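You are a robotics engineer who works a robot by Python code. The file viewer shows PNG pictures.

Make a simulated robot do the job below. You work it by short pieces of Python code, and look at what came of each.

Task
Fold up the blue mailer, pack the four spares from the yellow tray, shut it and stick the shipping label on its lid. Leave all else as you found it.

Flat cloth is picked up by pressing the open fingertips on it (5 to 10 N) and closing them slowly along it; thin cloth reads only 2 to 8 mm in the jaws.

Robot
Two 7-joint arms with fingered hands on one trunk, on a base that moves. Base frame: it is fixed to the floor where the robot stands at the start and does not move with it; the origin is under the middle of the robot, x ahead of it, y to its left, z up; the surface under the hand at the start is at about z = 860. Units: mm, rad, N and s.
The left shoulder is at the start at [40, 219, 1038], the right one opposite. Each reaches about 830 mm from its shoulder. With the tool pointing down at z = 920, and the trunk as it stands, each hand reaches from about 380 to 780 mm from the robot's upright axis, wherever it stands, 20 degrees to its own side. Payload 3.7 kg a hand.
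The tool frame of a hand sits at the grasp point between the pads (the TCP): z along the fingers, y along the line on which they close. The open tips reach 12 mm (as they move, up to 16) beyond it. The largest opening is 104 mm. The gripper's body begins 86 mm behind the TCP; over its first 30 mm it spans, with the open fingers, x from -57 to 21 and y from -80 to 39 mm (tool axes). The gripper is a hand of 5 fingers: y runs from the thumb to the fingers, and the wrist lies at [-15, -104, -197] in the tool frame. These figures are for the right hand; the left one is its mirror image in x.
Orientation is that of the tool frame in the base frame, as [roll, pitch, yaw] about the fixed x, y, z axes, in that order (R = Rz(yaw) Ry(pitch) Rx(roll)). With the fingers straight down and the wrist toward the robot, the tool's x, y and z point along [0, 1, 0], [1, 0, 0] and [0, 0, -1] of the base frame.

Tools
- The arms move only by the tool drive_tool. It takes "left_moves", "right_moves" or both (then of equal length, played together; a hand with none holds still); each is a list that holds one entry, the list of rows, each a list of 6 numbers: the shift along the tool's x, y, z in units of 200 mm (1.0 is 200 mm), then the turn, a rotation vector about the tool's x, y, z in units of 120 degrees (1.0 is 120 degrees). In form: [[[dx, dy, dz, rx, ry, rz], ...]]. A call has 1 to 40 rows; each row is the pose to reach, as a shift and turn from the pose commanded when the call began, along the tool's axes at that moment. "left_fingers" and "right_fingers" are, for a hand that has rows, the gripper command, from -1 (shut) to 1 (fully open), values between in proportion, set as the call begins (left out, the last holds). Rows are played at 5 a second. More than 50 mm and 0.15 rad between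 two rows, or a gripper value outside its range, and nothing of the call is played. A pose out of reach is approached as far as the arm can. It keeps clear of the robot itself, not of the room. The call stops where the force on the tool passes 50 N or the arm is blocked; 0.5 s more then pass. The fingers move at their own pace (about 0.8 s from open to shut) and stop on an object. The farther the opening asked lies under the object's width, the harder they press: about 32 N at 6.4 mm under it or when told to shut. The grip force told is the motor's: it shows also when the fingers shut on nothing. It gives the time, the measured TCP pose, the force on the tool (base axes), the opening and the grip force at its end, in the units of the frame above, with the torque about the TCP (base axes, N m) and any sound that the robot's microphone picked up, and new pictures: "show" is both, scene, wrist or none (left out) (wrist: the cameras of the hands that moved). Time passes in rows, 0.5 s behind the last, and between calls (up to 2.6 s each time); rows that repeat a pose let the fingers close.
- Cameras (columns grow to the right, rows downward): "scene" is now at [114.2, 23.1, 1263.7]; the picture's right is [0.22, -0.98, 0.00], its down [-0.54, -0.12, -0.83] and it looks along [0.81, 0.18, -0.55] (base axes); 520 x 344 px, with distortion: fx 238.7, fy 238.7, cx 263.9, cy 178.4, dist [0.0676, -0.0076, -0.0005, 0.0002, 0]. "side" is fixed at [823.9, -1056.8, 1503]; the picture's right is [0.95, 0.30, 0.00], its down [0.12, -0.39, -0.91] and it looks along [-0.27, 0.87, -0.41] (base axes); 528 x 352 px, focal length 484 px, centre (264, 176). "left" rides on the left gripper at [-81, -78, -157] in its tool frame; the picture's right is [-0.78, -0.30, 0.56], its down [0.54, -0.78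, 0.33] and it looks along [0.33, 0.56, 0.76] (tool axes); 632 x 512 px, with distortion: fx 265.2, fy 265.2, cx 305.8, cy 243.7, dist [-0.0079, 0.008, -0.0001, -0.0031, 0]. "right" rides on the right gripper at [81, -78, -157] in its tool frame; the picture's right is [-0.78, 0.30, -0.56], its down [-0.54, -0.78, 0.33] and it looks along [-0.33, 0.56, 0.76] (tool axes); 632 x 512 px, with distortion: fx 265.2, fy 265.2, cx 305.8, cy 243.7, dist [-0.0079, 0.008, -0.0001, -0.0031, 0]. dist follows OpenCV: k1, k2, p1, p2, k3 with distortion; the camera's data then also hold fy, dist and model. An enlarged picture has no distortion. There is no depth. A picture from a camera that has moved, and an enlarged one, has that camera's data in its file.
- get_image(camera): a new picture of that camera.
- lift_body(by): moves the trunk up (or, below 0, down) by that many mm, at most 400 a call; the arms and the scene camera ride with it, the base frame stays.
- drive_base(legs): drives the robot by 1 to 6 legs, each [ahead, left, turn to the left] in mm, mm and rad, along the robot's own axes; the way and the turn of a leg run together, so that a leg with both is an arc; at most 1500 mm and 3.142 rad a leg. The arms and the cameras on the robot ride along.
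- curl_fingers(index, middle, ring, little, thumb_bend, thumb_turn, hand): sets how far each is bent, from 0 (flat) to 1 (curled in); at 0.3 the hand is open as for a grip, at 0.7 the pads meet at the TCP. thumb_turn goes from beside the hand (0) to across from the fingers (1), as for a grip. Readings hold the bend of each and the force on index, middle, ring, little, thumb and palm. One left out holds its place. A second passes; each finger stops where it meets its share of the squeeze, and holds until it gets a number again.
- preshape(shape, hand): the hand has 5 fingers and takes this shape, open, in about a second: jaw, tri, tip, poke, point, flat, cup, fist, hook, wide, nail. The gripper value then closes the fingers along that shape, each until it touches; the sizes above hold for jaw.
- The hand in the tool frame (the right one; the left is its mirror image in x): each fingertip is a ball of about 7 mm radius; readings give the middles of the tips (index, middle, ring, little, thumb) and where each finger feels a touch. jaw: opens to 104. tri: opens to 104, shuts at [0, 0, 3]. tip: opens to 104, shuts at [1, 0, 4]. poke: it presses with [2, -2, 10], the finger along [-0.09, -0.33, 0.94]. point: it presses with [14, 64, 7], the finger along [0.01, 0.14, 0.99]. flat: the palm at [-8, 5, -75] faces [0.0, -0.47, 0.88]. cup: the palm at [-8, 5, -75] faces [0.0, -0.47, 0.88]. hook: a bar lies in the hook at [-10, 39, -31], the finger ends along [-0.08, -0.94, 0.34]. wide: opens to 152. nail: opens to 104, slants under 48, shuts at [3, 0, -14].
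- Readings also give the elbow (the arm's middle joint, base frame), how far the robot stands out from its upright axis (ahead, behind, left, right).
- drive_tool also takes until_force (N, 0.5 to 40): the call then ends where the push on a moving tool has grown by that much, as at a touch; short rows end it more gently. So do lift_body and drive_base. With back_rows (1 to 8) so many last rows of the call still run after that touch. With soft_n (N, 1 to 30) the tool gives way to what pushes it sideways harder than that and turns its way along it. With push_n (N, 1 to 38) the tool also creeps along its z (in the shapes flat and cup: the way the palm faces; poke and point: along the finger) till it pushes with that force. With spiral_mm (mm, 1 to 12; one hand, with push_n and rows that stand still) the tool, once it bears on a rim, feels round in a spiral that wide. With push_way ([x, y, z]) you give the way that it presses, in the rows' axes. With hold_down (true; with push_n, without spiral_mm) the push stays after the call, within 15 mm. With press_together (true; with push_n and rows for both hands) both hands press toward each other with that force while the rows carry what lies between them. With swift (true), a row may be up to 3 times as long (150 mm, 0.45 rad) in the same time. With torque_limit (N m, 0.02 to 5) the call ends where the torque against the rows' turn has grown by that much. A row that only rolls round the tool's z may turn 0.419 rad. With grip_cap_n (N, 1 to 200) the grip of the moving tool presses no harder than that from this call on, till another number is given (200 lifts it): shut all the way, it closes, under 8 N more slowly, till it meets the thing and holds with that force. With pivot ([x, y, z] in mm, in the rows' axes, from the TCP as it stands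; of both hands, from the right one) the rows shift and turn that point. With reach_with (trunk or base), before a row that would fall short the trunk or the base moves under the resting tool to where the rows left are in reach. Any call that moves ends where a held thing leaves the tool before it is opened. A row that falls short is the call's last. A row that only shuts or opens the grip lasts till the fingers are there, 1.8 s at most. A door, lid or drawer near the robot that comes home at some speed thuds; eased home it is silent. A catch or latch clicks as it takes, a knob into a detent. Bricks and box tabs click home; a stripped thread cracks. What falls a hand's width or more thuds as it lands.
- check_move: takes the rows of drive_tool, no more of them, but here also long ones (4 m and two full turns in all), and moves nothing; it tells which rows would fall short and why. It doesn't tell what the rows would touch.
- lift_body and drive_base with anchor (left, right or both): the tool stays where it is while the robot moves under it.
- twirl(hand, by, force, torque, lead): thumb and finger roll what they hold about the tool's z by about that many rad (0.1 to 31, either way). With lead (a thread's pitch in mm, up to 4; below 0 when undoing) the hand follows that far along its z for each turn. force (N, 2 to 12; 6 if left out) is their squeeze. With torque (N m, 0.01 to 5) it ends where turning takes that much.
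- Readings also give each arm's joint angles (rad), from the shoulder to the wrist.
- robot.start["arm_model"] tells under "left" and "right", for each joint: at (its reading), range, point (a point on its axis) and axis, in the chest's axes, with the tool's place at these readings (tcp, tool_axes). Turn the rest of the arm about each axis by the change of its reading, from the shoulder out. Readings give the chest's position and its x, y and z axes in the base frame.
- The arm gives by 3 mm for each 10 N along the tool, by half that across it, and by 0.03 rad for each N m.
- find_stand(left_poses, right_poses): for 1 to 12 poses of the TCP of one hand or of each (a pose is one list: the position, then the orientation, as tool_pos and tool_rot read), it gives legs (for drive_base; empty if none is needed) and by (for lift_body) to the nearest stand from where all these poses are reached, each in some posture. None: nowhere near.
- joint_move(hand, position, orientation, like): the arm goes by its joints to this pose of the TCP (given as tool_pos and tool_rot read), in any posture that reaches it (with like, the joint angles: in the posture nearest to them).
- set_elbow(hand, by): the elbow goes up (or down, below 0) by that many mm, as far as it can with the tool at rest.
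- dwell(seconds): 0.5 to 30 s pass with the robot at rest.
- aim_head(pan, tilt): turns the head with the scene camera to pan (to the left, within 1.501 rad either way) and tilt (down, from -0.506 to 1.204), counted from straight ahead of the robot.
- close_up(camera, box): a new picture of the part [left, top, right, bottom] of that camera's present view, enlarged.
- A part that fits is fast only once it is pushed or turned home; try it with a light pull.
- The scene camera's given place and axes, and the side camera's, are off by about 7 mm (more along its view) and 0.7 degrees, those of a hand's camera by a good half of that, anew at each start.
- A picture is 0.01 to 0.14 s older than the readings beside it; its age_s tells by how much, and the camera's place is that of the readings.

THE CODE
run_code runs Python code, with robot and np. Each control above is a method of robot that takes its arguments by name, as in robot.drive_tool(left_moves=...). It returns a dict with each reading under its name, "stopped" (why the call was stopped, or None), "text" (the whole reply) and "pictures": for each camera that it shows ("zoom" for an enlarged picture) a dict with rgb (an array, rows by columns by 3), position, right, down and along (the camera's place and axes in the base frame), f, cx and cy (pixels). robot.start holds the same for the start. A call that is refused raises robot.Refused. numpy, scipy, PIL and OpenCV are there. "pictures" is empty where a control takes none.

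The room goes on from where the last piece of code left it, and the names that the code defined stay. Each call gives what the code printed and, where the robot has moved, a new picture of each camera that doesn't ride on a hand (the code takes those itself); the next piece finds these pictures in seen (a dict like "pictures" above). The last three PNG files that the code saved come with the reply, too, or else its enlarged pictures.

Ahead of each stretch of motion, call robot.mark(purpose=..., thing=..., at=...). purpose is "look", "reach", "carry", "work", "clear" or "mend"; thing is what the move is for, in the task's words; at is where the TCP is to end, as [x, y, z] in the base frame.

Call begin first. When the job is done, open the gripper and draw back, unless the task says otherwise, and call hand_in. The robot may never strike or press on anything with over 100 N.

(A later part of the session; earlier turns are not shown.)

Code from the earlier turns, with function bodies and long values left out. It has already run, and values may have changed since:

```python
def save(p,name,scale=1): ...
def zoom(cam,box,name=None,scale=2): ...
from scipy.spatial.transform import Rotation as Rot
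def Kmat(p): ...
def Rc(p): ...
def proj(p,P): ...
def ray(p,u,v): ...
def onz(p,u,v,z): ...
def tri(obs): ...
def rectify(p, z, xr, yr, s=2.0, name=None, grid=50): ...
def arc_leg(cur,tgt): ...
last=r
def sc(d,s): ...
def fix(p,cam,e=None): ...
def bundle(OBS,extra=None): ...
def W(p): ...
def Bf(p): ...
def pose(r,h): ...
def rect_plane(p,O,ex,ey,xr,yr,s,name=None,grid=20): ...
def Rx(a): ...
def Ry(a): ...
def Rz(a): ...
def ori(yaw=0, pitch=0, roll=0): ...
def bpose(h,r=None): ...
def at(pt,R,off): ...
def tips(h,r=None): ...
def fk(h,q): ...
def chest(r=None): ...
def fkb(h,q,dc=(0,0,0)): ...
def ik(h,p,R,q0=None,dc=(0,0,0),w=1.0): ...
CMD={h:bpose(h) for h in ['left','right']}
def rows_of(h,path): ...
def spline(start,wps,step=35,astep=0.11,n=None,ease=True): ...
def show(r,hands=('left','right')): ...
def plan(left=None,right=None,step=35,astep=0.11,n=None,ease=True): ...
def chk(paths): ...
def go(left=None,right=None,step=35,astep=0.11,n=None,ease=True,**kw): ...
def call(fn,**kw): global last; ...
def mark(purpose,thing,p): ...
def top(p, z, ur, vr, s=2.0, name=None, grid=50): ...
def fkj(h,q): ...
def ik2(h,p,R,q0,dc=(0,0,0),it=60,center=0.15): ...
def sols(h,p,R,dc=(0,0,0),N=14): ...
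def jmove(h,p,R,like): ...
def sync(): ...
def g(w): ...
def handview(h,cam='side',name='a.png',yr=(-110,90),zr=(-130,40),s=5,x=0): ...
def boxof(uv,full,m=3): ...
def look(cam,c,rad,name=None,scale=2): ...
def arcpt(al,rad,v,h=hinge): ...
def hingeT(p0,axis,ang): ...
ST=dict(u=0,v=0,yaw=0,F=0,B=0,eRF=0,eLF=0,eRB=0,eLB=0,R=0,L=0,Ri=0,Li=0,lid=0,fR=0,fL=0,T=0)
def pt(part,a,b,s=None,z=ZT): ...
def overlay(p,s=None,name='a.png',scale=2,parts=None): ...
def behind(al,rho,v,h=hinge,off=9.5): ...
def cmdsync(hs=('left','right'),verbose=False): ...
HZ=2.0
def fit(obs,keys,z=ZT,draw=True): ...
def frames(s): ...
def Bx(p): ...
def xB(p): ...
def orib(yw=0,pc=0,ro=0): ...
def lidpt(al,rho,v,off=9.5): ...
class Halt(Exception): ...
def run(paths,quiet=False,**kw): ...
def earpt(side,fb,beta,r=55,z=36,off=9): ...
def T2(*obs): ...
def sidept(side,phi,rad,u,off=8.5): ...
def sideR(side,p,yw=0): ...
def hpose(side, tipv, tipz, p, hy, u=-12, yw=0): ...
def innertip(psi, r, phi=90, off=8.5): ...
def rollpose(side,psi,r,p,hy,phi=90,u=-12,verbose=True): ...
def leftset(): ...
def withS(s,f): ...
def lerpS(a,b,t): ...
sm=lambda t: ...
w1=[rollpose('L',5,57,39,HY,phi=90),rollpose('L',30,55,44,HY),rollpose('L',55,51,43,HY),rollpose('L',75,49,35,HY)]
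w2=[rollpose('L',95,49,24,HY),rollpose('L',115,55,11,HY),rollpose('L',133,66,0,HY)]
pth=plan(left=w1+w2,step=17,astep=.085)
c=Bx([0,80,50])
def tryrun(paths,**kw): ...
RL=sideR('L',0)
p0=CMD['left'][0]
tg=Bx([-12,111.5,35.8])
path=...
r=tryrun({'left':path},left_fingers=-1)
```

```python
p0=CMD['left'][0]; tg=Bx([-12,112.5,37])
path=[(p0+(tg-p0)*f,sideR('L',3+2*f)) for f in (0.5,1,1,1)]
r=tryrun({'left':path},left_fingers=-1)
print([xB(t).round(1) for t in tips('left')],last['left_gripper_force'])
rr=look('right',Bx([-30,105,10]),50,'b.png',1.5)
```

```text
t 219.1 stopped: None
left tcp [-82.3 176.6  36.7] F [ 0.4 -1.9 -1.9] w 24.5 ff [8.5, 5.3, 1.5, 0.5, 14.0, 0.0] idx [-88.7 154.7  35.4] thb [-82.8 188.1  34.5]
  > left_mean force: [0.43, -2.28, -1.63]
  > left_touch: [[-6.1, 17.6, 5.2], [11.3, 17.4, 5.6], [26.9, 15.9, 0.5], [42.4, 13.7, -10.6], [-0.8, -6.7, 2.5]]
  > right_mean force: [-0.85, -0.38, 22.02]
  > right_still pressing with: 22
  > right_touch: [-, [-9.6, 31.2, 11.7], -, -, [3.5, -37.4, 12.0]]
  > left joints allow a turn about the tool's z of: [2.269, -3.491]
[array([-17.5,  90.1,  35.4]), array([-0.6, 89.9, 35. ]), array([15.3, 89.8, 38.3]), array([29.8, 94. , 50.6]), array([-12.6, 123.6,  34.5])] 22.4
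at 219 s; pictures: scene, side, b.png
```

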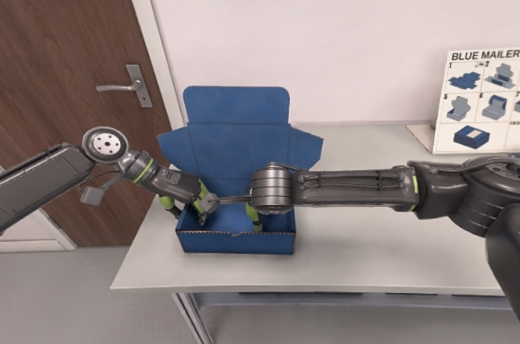

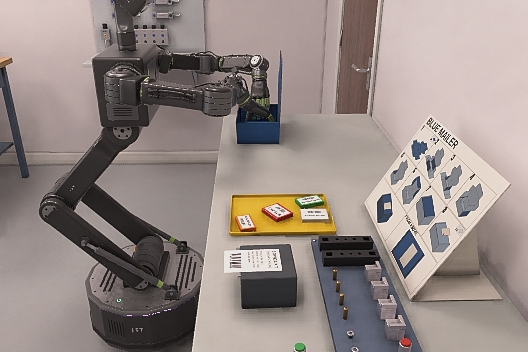

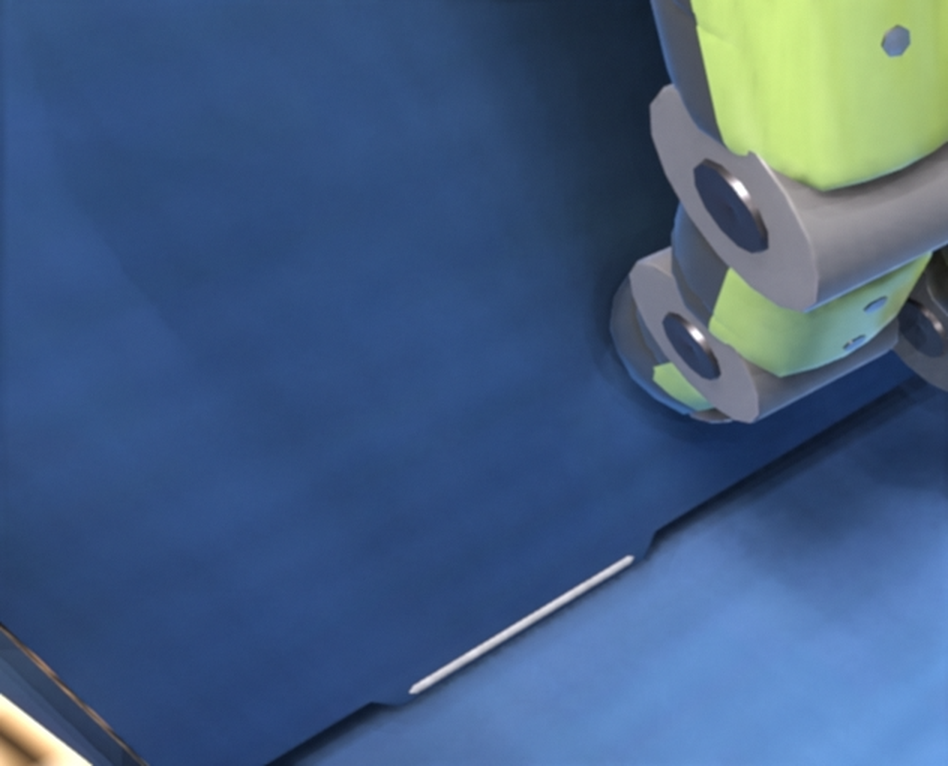

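```python
p0=CMD['left'][0]; tg=Bx([-12,112.5,37.5])
path=[(p0+(tg-p0)*f,sideR('L',5+4*f)) for f in (0.5,1,1,1,1)]
r=tryrun({'left':path},left_fingers=-1,grip_cap_n=200)
print([xB(t).round(1) for t in tips('left')],last['left_gripper_force'])
rr=look('right',Bx([-30,105,10]),50,'b.png',1.5)
```

```text
t 221.0 stopped: None
left tcp [-82.3 179.8  35.6] F [ 0.7  7.3 -2.7] w 12.4 ff [10.6, 5.0, 1.4, 1.4, 26.7, 0.0] idx [-89.5 167.8  34.5] thb [-83.4 186.9  33.4]
  > left_mean force: [-1.79, 6.62, -3.12]
  > left_touch: [[-6.4, 7.4, 1.9], [12.1, 8.5, 0.8], [27.1, 8.4, -2.0], [42.3, 10.0, -12.9], [-1.1, -2.0, -0.4]]
  > right_mean force: [-1.25, -4.05, 22.04]
  > right_still pressing with: 22
  > right_touch: [[10.2, 36.1, 11.9], [-8.2, 31.4, 12.0], -, -, [2.6, -38.4, 10.8]]
  > left joints allow a turn about the tool's z of: [2.269, -3.491]
[array([-18.7, 103.1,  34.5]), array([  0.6, 103.1,  35.1]), array([ 14.8, 101. ,  38.5]), array([ 31.3, 102.4,  50.7]), array([-13.1, 122.4,  33.4])] 32.2
at 221 s; pictures: scene, side, b.png
```

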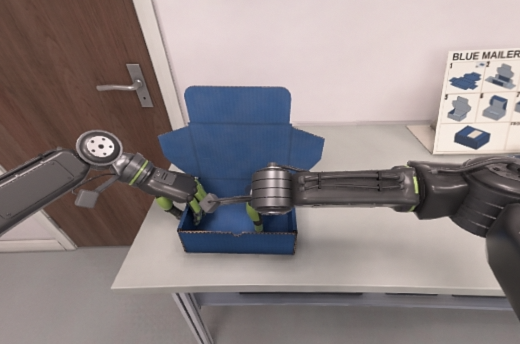

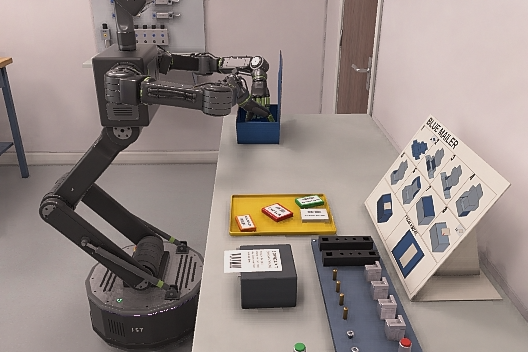

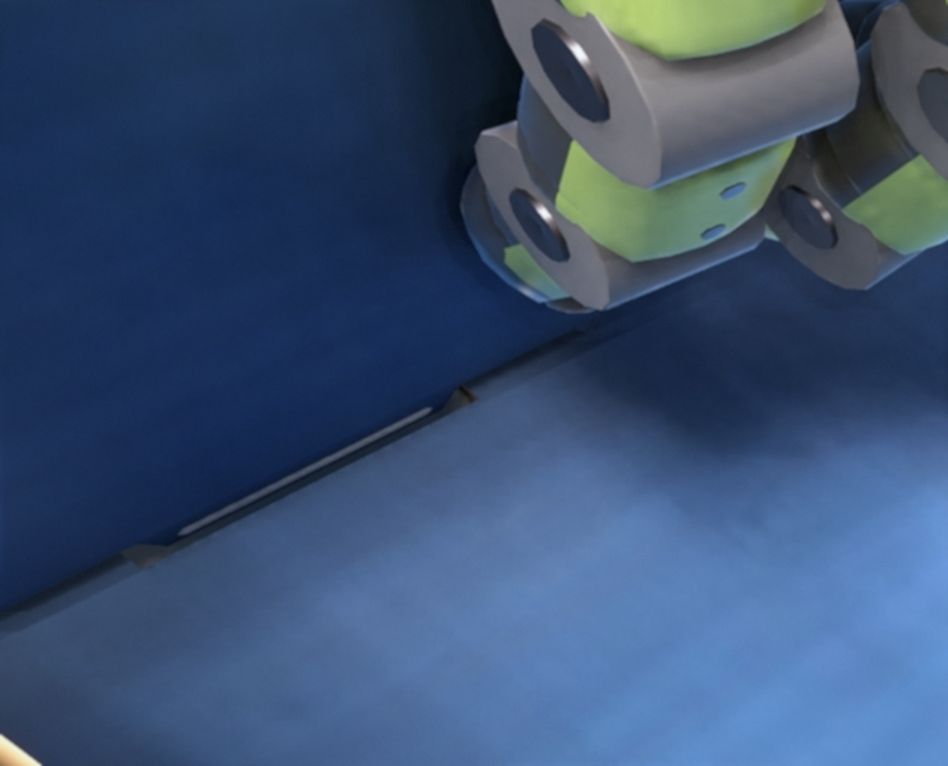

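```python
p0=CMD['left'][0]; tg=Bx([-12,114,33])
path=[(p0+(tg-p0)*f,sideR('L',9-12*f)) for f in (0.3,0.6,0.85,1)]
r=tryrun({'left':path})
print([xB(t).round(1) for t in tips('left')],last['left_gripper_force'])
rr=look('right',Bx([-30,105,10]),50,'b.png',1.5)
```

```text
t 222.3 stopped: None
left tcp [-82.1 179.5  35.6] F [0.6 5.6 4.1] w 11.9 ff [12.0, 6.2, 1.7, 0.0, 25.3, 0.0] idx [-89.7 168.5  33.1] thb [-82.6 185.3  34.6]
  > left_touch: [[-7.4, 7.7, 2.6], [12.5, 7.9, 2.4], [27.5, 6.7, -1.3], -, [-1.3, -1.8, 0.6]]
  > right_still pressing with: 22
  > right_touch: [[10.0, 32.5, 13.1], [-9.0, 32.0, 11.9], -, -, [3.9, -37.7, 11.7]]
  > left joints allow a turn about the tool's z of: [2.269, -3.491]
  > heard: click, click
[array([-18.9, 103.7,  33.1]), array([  0.9, 103.2,  32.8]), array([ 15.6, 102.9,  36.7]), array([ 30.7, 100.9,  48.8]), array([-12.3, 120.8,  34.6])] 32.3
at 222 s; pictures: scene, side, b.png
```

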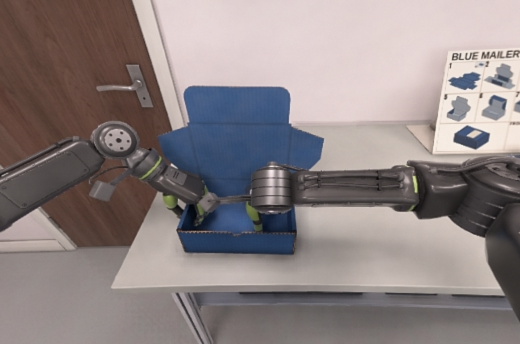

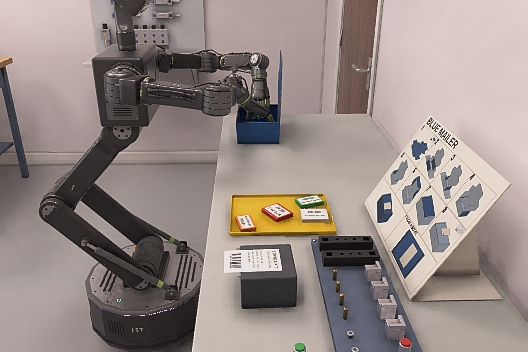

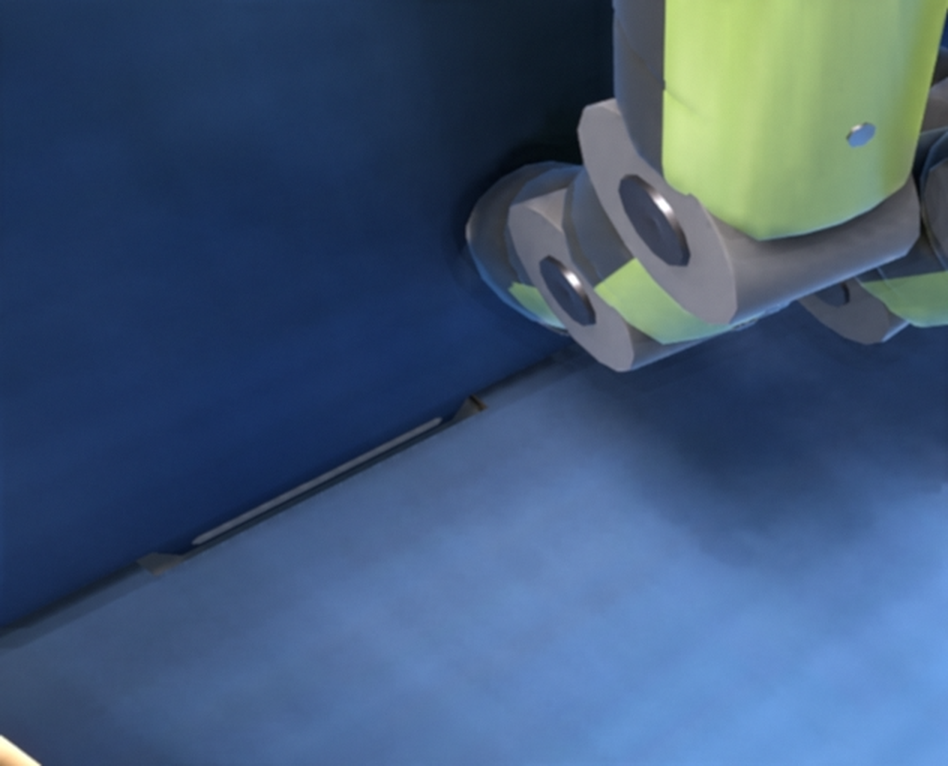

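```python
ST.update(L=90,Li=180,eLF=90,eLB=90)
cmdsync(['right'],True)
pl=bpose('left')[0]
wr=[(Bx([2,-35,26]),orib(12,0)),(Bx([0,-38,80]),orib(12,0)),(Bx([-4,-70,125]),orib(12,0)),(np.array([-80,-120,150.]),ori(16,0)),(np.array([-90,-230,150.]),ori(20,0))]
prr=spline(CMD['right'],wr,38,0.12); N=len(prr)
pth={'right':prr,'left':spline(CMD['left'],[(pl+[0,0,-0.3],sideR('L',-2))],n=2)+[(pl+[0,0,-0.3],sideR('L',-2))]*(N-2)}
chk(pth)
mark('clear','blue mailer',prr[-1][0])
r=tryrun(pth)
a=look('scene',Bx([0,0,60]),200,'a.png',2)
```

```text
right cmd [-73.   28.9   3.8] kept [-72.6  29.1   2.6] meas [-71.6  29.7  17.4] resid 1.0
every row is in reach
left fingertips at the last pose, as now bent (base frame): [[212.0, 743.0, 891.0], [230.0, 749.0, 892.0], [245.0, 753.0, 895.0], [261.0, 756.0, 907.0], [212.0, 763.0, 893.0]]
right fingertips at the last pose, as now bent (base frame): [[365.0, 393.0, 1005.0], [378.0, 381.0, 1005.0], [388.0, 369.0, 1009.0], [400.0, 358.0, 1021.0], [320.0, 348.0, 1005.0]]
t 225.8 stopped: None
right tcp [ -90.3 -230.   150.7] F [-0.1 -0.3  0. ] w 50.2 ff [0.1, 0.1, 0.0, 0.1, 0.1, 0.1] idx [ -61.2 -213.1  146.5] thb [-121.4 -240.9  147.4]
left tcp [-82.8 177.8  35.3] F [-0.3 -0.1  2. ] w 12.0 ff [12.9, 7.3, 2.9, 0.5, 23.8, 0.0] idx [-88.1 164.4  31.6] thb [-84.  183.9  34.5]
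  > left_touch: [[-6.1, 9.5, 3.4], [10.2, 8.3, 2.5], [27.1, 7.9, -1.3], [41.9, 6.8, -13.5], [-1.1, -1.0, -0.4]]
  > left joints allow a turn about the tool's z of: [2.269, -3.491]
  > right joints allow a turn about the tool's z of: [2.793, -3.142]
  > heard: click, click
at 226 s; pictures: scene, side, a.png
```

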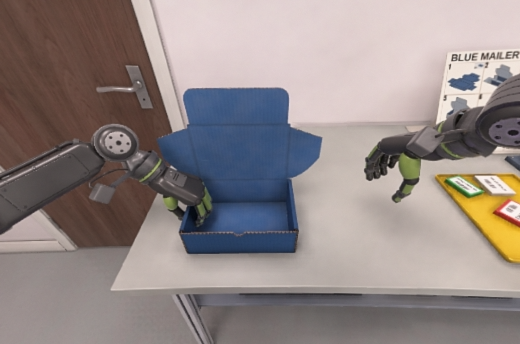

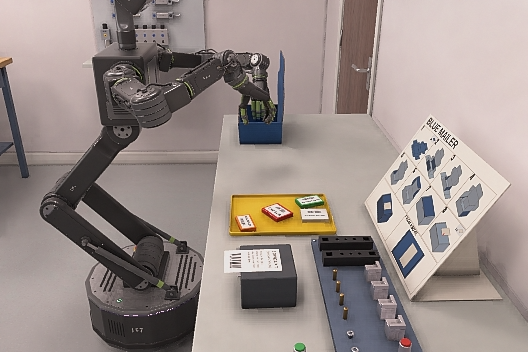

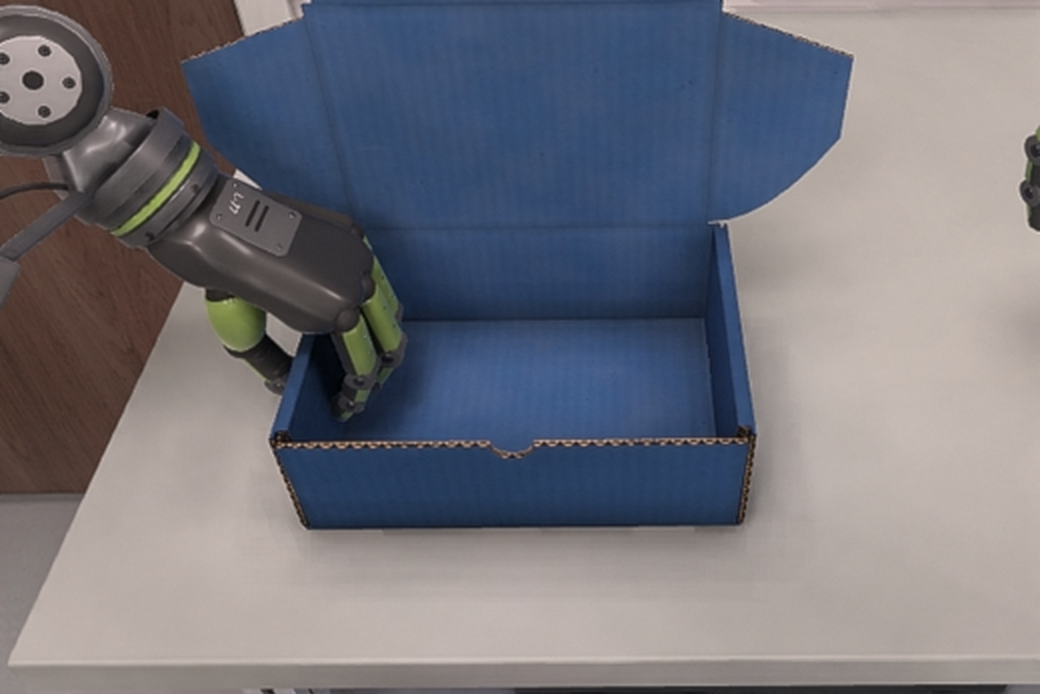

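```python
mark('carry','blue mailer, next to the yellow tray',bpose('left')[0]+[0,-260,0])
r=call('drive_base',legs=[[0,-260,0]]); show(r); print(r['robot x, y, heading'], chest()[0])
for h in ('left','right'): CMD[h]=bpose(h)
cmdsync(verbose=True)
sc=fix(robot.get_image(camera='scene')['pictures']['scene'],'scene')
a=look('scene',[-70,-200,50],200,'a.png',2)
b=look('scene',[-30,-590,10],190,'b.png',2.4)
rr=fix(robot.get_image(camera='right')['pictures']['right'],'right'); save(rr,'c.png',1.5)
```

```text
t 228.2 stopped: None
left tcp [-83.  -81.9  35.4] F [-0.   1.1  1.9] w 10.9 ff [14.0, 6.8, 1.9, 0.0, 24.1, 0.0] idx [-90.5 -95.8  31.2] thb [-84.2 -76.8  35.2]
right tcp [ -92.  -489.4  149.3] F [0.1 0.6 0.1] w 50.2 ff [0.1, 0.1, 0.1, 0.1, 0.1, 0.1] idx [ -62.9 -472.5  145.1] thb [-123.1 -500.4  146. ]
  > left_touch: [[-7.1, 10.2, 3.4], [10.5, 8.0, 2.1], [26.1, 5.7, -1.7], -, [-2.4, 0.2, 0.0]]
[-87.7, 192.7, 0.338] [-554.  -252.7  261.7]
left cmd [-84.6 -79.9  35.7] kept [-83.  -81.9  35.4] meas [-83.  -81.9  35.4] resid 0.8
right cmd [ -91.6 -489.   149.9] kept [ -92.  -489.4  149.3] meas [ -92.  -489.4  149.3] resid 1.3
at 228 s; pictures: scene, side, a.png, b.png, c.png
```

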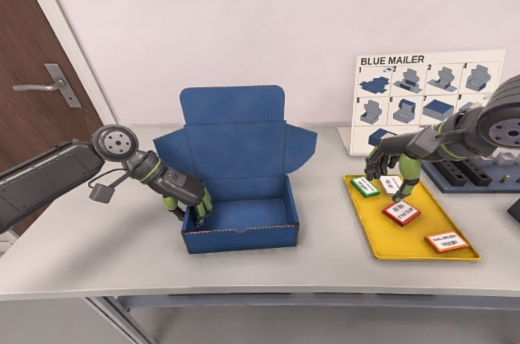

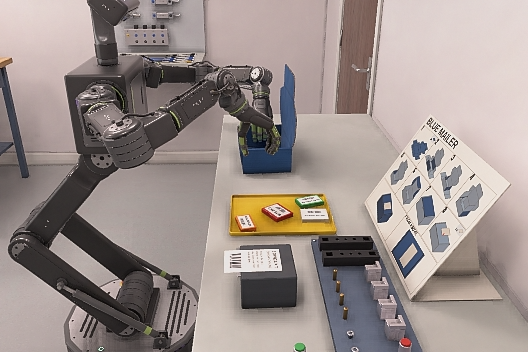

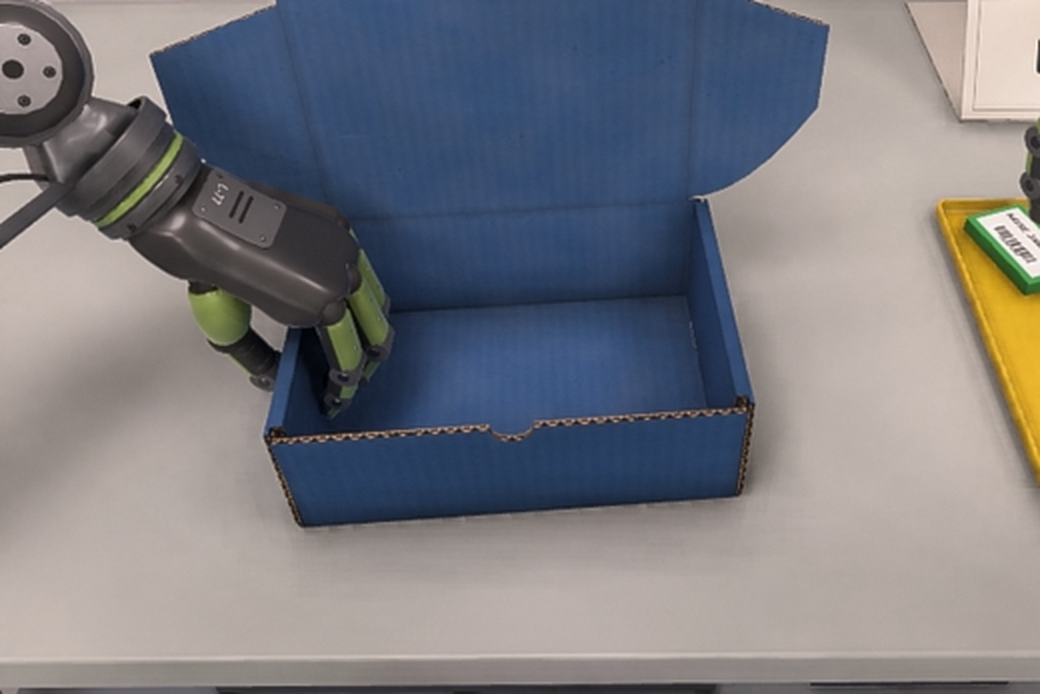

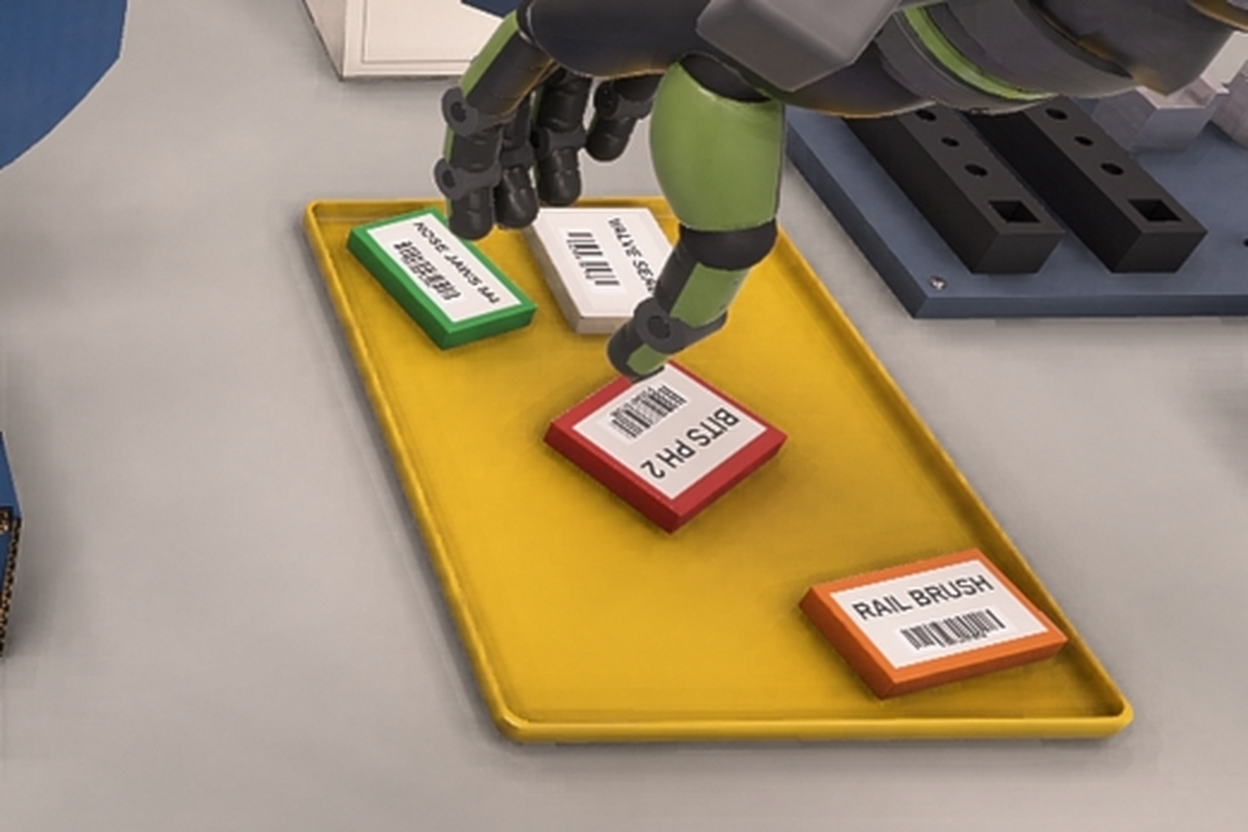

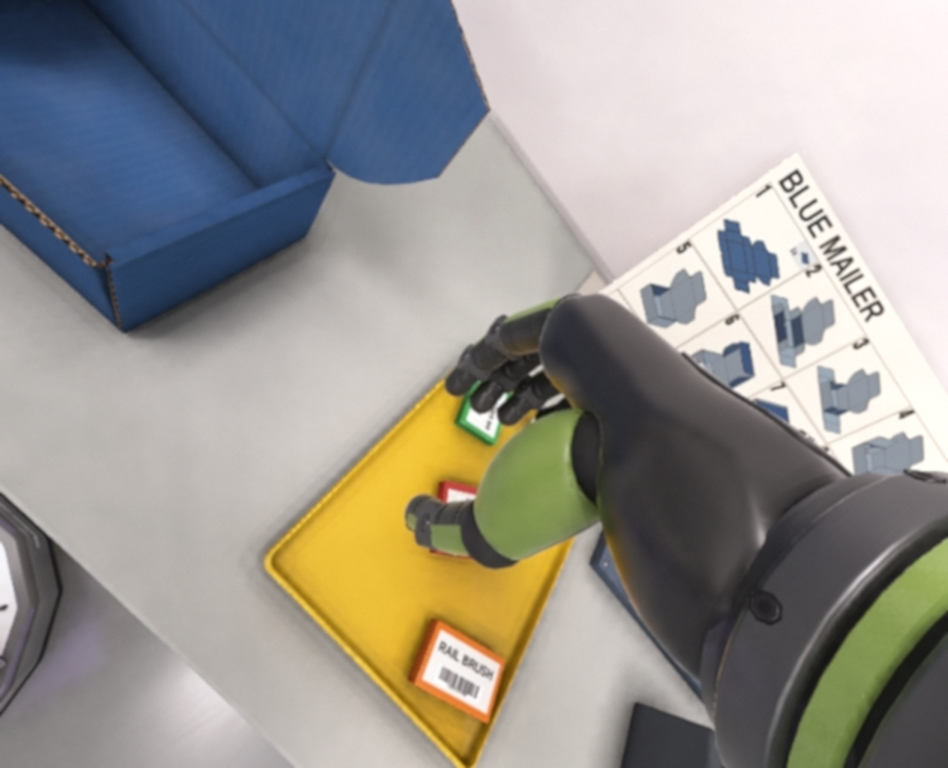

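```python
sd=look('side',[-30,-590,10],110,'a.png',2.4)
ST.update(u=-70,v=-197,yaw=4,F=87,B=87,lid=2)
fit([(a,2,dict(bLF=(300,527),bRF=(740,495),nL=(488,428),nR=(535,424),fL2=(151,55),fR2=(829,26),fR1=(820,106),fwR=(749,408),fwL=(271,441))),(rr,1.5,dict(bRF=(124,331),bRB=(305,237),fR1=(438,177),fR2=(489,110),fwR=(105,265)))],['u','v','yaw','F','B','lid'],z=HZ)
Z=lambda p,s,uv,z: Bf(onz(p,(uv[0]+.5)/s-.5,(uv[1]+.5)/s-.5,859+z)).round(1)
for nm,pts_ in dict(green=[(351,230),(437,208),(535,307),(447,335)],red=[(552,425),(672,359),(787,436),(676,517)],orange=[(812,589),(977,549),(1067,639),(893,683)],white=[(650,208),(580,318)],tray=[(310,205),(508,722),(1126,716)]).items():
    print(nm,[Z(b,2.4,x,15).tolist() for x in pts_])
ro=look('right',[-125,-650,10],70,'c.png',1.5)
```

```text
{'u': -64.2, 'v': -199.0, 'yaw': 4.1, 'F': 88.6, 'B': 90.4, 'lid': -1.7} rms mm 1.29 max 4.0
green [[78.8, -500.7, 15.0], [93.4, -543.8, 15.0], [28.6, -564.7, 15.0], [12.5, -522.4, 15.0]]
red [[-37.2, -547.4, 15.0], [-2.3, -609.2, 15.0], [-43.9, -635.9, 15.0], [-82.5, -576.3, 15.0]]
orange [[-114.7, -610.4, 15.0], [-98.0, -678.1, 15.0], [-136.0, -687.0, 15.0], [-152.5, -618.7, 15.0]]
white [[92.0, -639.7, 15.0], [21.8, -581.1, 15.0]]
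tray [[96.3, -486.9, 15.0], [-165.8, -485.3, 15.0], [-165.4, -688.0, 15.0]]
at 228 s; pictures: a.png, c.png
```

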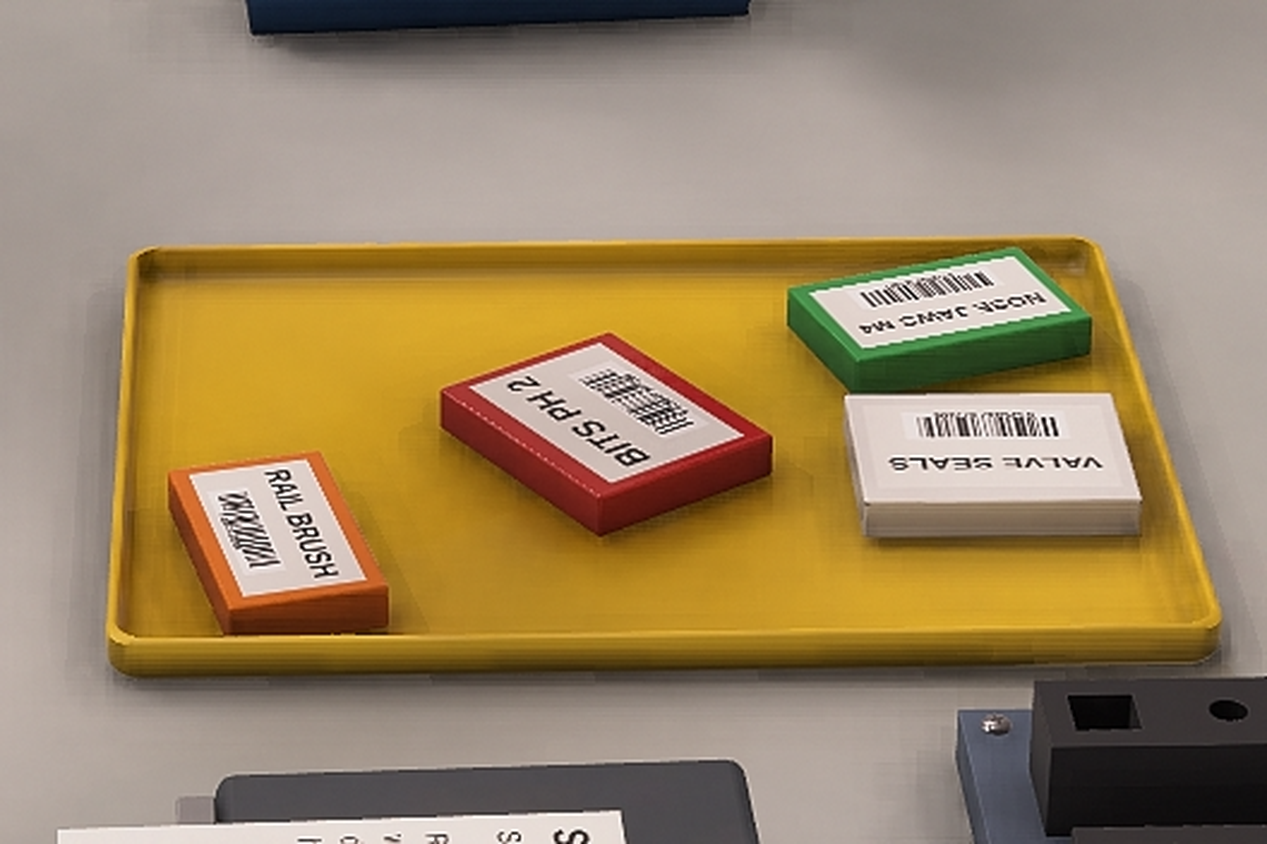

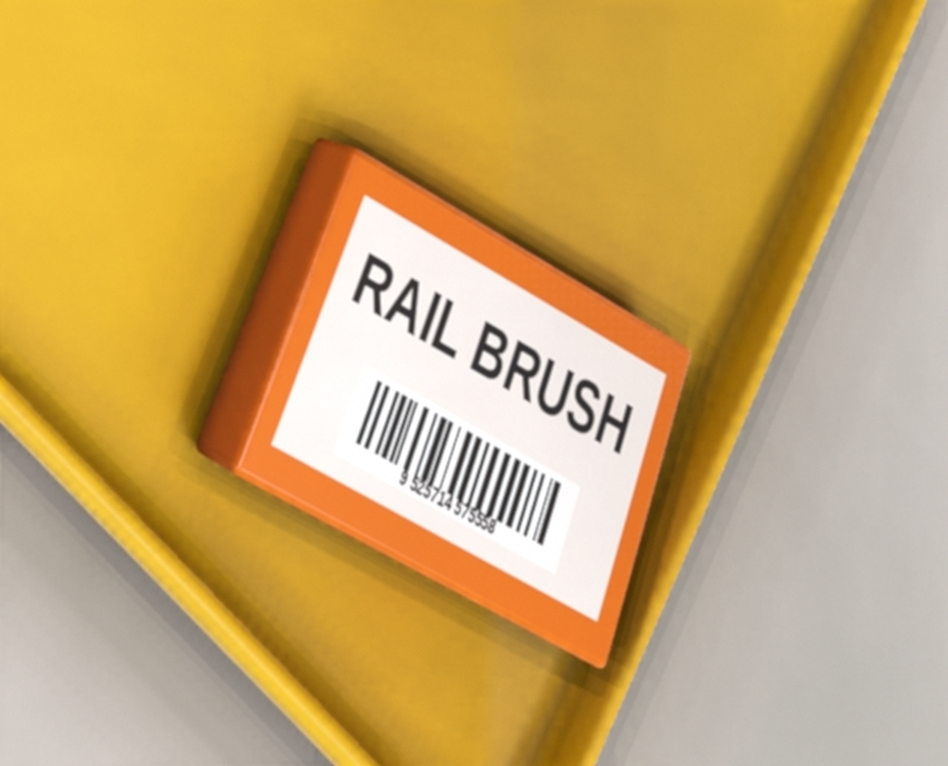

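```python
def TB(*obs):
    X,e=tri([(p,(u+.5)/s-.5,(v+.5)/s-.5) for p,s,(u,v) in obs]); return Bf(X).round(1),np.round(e,1)
C={}
C['green']=[TB((b,2.4,x),(sd,2.4,y)) for x,y in [((351,230),(1018,247)),((437,208),(1091,316)),((535,307),(858,362)),((447,335),(788,290))]]
C['red']=[TB((b,2.4,x),(sd,2.4,y)) for x,y in [((552,425),(610,333)),((672,359),(772,434)),((787,436),(602,497)),((676,517),(441,388))]]
C['orange']=[TB((b,2.4,x),(sd,2.4,y),(ro,1.5,z)) for x,y,z in [((812,589),(320,451),(358,149)),((977,549),(388,587),(691,352)),((1067,639),(231,610),(604,668)),((893,683),(168,472),(236,470))]]
C['white']=[TB((b,2.4,x),(sd,2.4,y)) for x,y in [((650,208),(1142,498)),((580,318),(845,395))]]
C['tray']=[TB((b,2.4,x),(sd,2.4,y)) for x,y in [((310,205),(1090,240)),((508,722),(134,252)),((1126,716),(112,637))]]
for k,v in C.items(): print(k,[(x.tolist(),e.tolist()) for x,e in v])
print('white side',[Z(sd,2.4,x,17).tolist() for x in [(845,395),(1112,393),(1142,498),(863,500)]], 'tray far right',Z(sd,2.4,(1218,622),12))
print('bottoms',TB((b,2.4,(444,349)),(sd,2.4,(789,327))),TB((b,2.4,(671,532)),(sd,2.4,(442,425))),TB((b,2.4,(882,698)),(ro,1.5,(198,446))))
```

```text
green [([79.7, -500.9, 14.8], [0.5, 0.5]), ([93.6, -543.5, 15.5], [0.6, 0.6]), ([29.1, -565.1, 14.4], [0.1, 0.1]), ([14.0, -523.1, 13.9], [0.3, 0.3])]
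red [([-36.1, -547.9, 14.3], [0.4, 0.4]), ([0.3, -609.2, 15.7], [2.5, 2.5]), ([-43.3, -636.2, 14.7], [0.3, 0.3]), ([-81.8, -576.9, 14.2], [0.0, 0.0])]
orange [([-114.8, -610.8, 14.6], [0.4, 1.1, 1.5]), ([-98.7, -678.2, 14.5], [0.8, 1.1, 1.9]), ([-136.8, -687.3, 14.3], [1.1, 1.1, 2.0]), ([-153.0, -619.6, 14.4], [1.1, 0.7, 1.7])]
white [([92.6, -640.0, 14.8], [0.3, 0.3]), ([23.6, -582.1, 13.6], [0.3, 0.3])]
tray [([101.7, -489.0, 10.8], [0.4, 0.4]), ([-163.8, -487.8, 10.0], [0.9, 0.9]), ([-163.6, -692.4, 10.4], [0.8, 0.8])]
white side [[23.1, -588.1, 17.0], [92.9, -588.5, 17.0], [92.2, -643.3, 17.0], [22.1, -642.7, 17.0]] tray far right [ 103.  -694.9   12. ]
bottoms (array([  14.9, -524.9,    3.9]), array([0.3, 0.3])) (array([ -81.4, -578.9,    4.4]), array([0.2, 0.2])) (array([-155.3, -615.6,   10.6]), array([0.1, 0.1]))
at 228 s; pictures: none, as the robot has not moved
```

```python
SP={'red':(np.array([-40.2,-592.5]),31.5,53.5),'orange':(np.array([-125.8,-649.]),13.4,39),'green':(np.array([54.1,-533.1]),108.4,45),'white':(np.array([58,-611.]),90,57.5)}
def lidP(al,s,d=0,v=0):  # lid coords -> box
    a=np.radians(al); return np.array([78.5-s*np.cos(a)-d*np.sin(a),v,81.5+s*np.sin(a)-d*np.cos(a)])
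def flappose(side,al,beta,bh,r=52,s=103,roll=60,back=0):
    k=-1 if side=='R' else 1; b=np.radians(beta)
    R=orib(k*bh,0,-k*roll)
    return (Bx(lidP(al,s,r*np.sin(b),k*(105+r*np.cos(b))))-back*R[:,2],R)
for h,sd_ in (('right','R'),('left','L')):
    q=np.array(last[h+'_joint angles'])
    for ps in [flappose(sd_,90,0,0,back=70),flappose(sd_,90,0,0),flappose(sd_,90,45,38),flappose(sd_,90,93,66),flappose(sd_,50,93,66)]:
        q,e,el,mg=ik2(h,ps[0],ps[1],q,center=.1); print(h,q.round(2).tolist(),round(e,1),el.round(0),round(mg,2))
q=np.array(last['right_joint angles'])
for k,(c,hd,w) in SP.items():
    for ps in [(np.r_[c,16],ori(hd)),(Bx([0,-40 if hd<60 else 34,16]),orib(0 if hd<60 else 90))]:
        q,e,el,mg=ik2('right',ps[0],ps[1],q,center=.1); print(k,q.round(2).tolist(),round(e,1),el.round(0),round(mg,2))
brd=look('scene',[230,-700,150],220,'a.png',2.6)
```

```text
right [1.14, 0.83, -0.74, 1.51, 1.72, -0.98, 0.74] 0.0 [-307. -699.  181.] 1.01
right [1.03, 0.71, -0.71, 1.6, 1.5, -0.93, 0.87] 0.0 [-295. -671.  146.] 0.91
right [0.81, 0.53, -0.6, 2.17, 0.38, -1.41, 1.87] 0.0 [-303. -625.   80.] 0.34
right [0.6, -0.19, -0.58, 2.12, -0.63, -1.78, 1.67] 0.0 [-328. -405.   15.] 0.22
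right [0.27, -0.2, -0.65, 2.28, -0.8, -1.64, 1.65] 0.0 [-418. -399.  -31.] 0.2
left [0.98, 1.15, -0.62, 1.58, 1.92, -0.94, 0.64] 0.0 [-386.  249.  199.] 0.94
left [0.83, 1.01, -0.51, 1.7, 1.65, -0.9, 0.81] 0.0 [-368.  227.  157.] 0.82
left [0.61, 0.85, -0.35, 2.3, 0.52, -1.35, 1.92] 0.0 [-373.  197.   97.] 0.21
left [0.51, -0.12, -0.33, 2.32, -0.63, -1.78, 1.49] 0.0 [-343.  -79.   -2.] 0.2
left [0.19, -0.11, -0.42, 2.47, -0.74, -1.64, 1.54] 0.0 [-436.  -80.  -42.] 0.04
red [1.07, 1.19, -1.07, 1.67, 1.48, -0.97, -0.15] 0.0 [-396. -763.  204.] 0.84
red [1.3, 0.29, -1.42, 1.79, 0.7, -1.56, 1.35] 0.0 [-218. -548.  182.] 0.45
orange [0.92, 1.56, -1.07, 1.99, 1.33, -0.8, 0.27] 0.0 [-495. -791.  255.] 0.52
orange [1.28, 0.29, -1.4, 1.79, 0.69, -1.57, 1.33] 0.0 [-219. -547.  177.] 0.44
green [1.37, 0.43, -0.96, 0.48, 1.62, -1.79, -1.83] 27.5 [-226. -594.  214.] 0.22
green [1.22, 0.13, -1.16, 1.26, 1.51, -1.27, -0.67] 0.0 [-216. -500.  160.] 0.54
white [1.32, 0.55, -0.76, 0.47, 1.49, -1.73, -1.69] 28.6 [-244. -629.  208.] 0.28
white [1.21, 0.13, -1.14, 1.26, 1.49, -1.28, -0.67] 0.0 [-217. -499.  157.] 0.53
at 228 s; pictures: a.png
```

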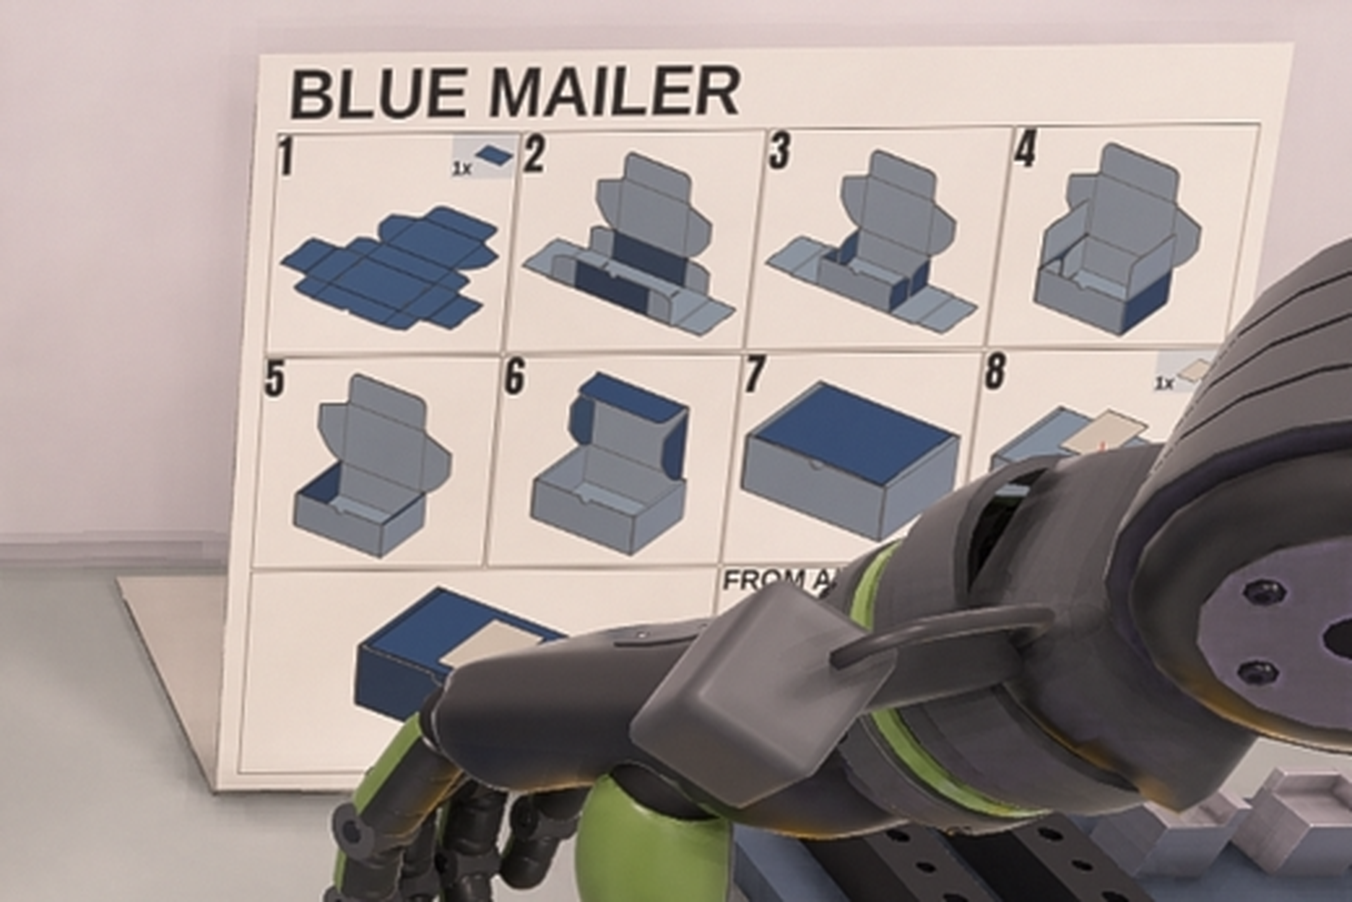

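```python
def oriy(yaw,lean,pitch=0): return ori(yaw,pitch)@Rot.from_euler('y',lean,degrees=True).as_matrix()
q0=np.array(last['right_joint angles'])
for k in ('white','green'):
    c,hd,w=SP[k]
    q=q0
    for f in (0.3,0.6,1):
        q,e,el,mg=ik2('right',np.r_[c,16],ori(20+(hd-180-20)*f),q,center=.1)
    print(k,hd-180,q.round(2).tolist(),round(e,1),el.round(0),round(mg,2))
    for ln in (-8,-12,-16,-22):
        R=oriy(hd,ln); q,e,el,mg=ik2('right',np.r_[c,16],R,q0,center=.1); print(k,hd,ln,(np.r_[c,16]+R@[-15,-104,-197]).round(0),q.round(2).tolist(),round(e,1),round(mg,2))
```

```text
white -90 [1.32, 0.47, -1.18, 0.94, 0.61, -1.87, 1.85] 0.0 [-233. -603.  196.] 0.13
white 90 -8 [  45. -715.  213.] [1.44, 0.44, -0.79, 0.13, 1.48, -1.65, -1.96] 1.4 0.1
white 90 -12 [  32. -715.  212.] [1.31, 0.59, -0.83, 0.5, 1.62, -1.58, -1.82] 0.0 0.42
white 90 -16 [  18. -715.  210.] [1.24, 0.67, -0.83, 0.68, 1.67, -1.51, -1.78] 0.0 0.5
white 90 -22 [  -2. -715.  204.] [1.15, 0.75, -0.8, 0.86, 1.71, -1.41, -1.77] 0.0 0.6
green -71.6 [1.33, 0.48, -1.29, 1.2, 0.68, -1.84, 1.81] 0.0 [-234. -605.  196.] 0.17
green 108.4 -8 [  75. -636.  213.] [1.45, 0.31, -0.83, 0.14, 1.48, -1.75, -2.11] 2.6 0.1
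green 108.4 -12 [  62. -640.  212.] [1.35, 0.44, -0.88, 0.44, 1.62, -1.7, -1.99] 0.0 0.3
green 108.4 -16 [  49. -644.  210.] [1.29, 0.53, -0.88, 0.62, 1.68, -1.64, -1.95] 0.0 0.37
green 108.4 -22 [  30. -651.  204.] [1.21, 0.61, -0.85, 0.8, 1.73, -1.55, -1.95] 0.0 0.46
at 228 s; pictures: none, as the robot has not moved
```

```python
c,hd,w=SP['red']; Rg=ori(hd,1)
wr=[(np.r_[c+[-8,16],85],ori(hd-3,1)),(np.r_[c,42],Rg),(np.r_[c,16.5],Rg)]
pl0,Rl0=bpose('left'); print(xB(pl0))
off=xB(pl0)
S1=dict(ST); S1.update(u=-30,v=-186,yaw=0)
wl=[(withS(S1,lambda:Bx(off))+[0,0,-0.2],Rz(-4.3)@Rl0)]
pth=plan(left=wl,right=wr,step=26); chk(pth); print(len(pth['right']))
mark('reach','red spare (BITS PH 2)',wr[-1][0])
r=tryrun(pth,right_fingers=g(69))
print([t.round(1) for t in tips('right')])
a=look('scene',[-30,-190,50],200,'a.png',2)
ro=look('right',np.r_[c,10],70,'b.png',1.5)
sd=look('side',np.r_[c,20],70,'c.png',2)
```

```text
[-10.4 118.2  35.4]
every row is in reach
left fingertips at the last pose, as now bent (base frame): [[335.0, 523.0, 890.0], [351.0, 528.0, 892.0], [367.0, 533.0, 896.0], [382.0, 537.0, 907.0], [335.0, 543.0, 894.0]]
right fingertips at the last pose, as now bent (base frame): [[530.0, 74.0, 872.0], [543.0, 62.0, 872.0], [556.0, 53.0, 876.0], [570.0, 44.0, 888.0], [494.0, 19.0, 872.0]]
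9
t 230.9 stopped: None
left tcp [-39.9 -69.5  34.7] F [ 0.1 -0.6  1.9] w 11.4 ff [13.6, 8.0, 2.1, 0.0, 23.6, 0.1] idx [-46.6 -83.6  31.3] thb [-40.3 -64.4  34.7]
right tcp [ -40.1 -593.8   17.3] F [-0.4  0.6  1.2] w 69.8 ff [0.0, 0.0, 0.0, 0.1, 0.8, 0.1] idx [  -8.2 -567.6   13.6] thb [ -77.5 -616.1   13.4]
  > left_touch: [[-6.3, 10.0, 4.6], [10.1, 7.6, 2.4], [26.2, 5.9, -2.3], -, [-1.3, 0.1, 0.3]]
  > right_touch: [-, -, -, -, [2.6, -48.3, 10.3]]
  > left joints allow a turn about the tool's z of: [1.92, -3.84]
  > right joints allow a turn about the tool's z of: [3.142, -2.618]
[array([  -8.2, -567.6,   13.6]), array([   1.2, -581.1,   13.7]), array([   9.9, -595.1,   16.9]), array([  19.6, -606.6,   30.9]), array([ -77.5, -616.1,   13.4])]
at 231 s; pictures: scene, side, a.png, b.png, c.png
```

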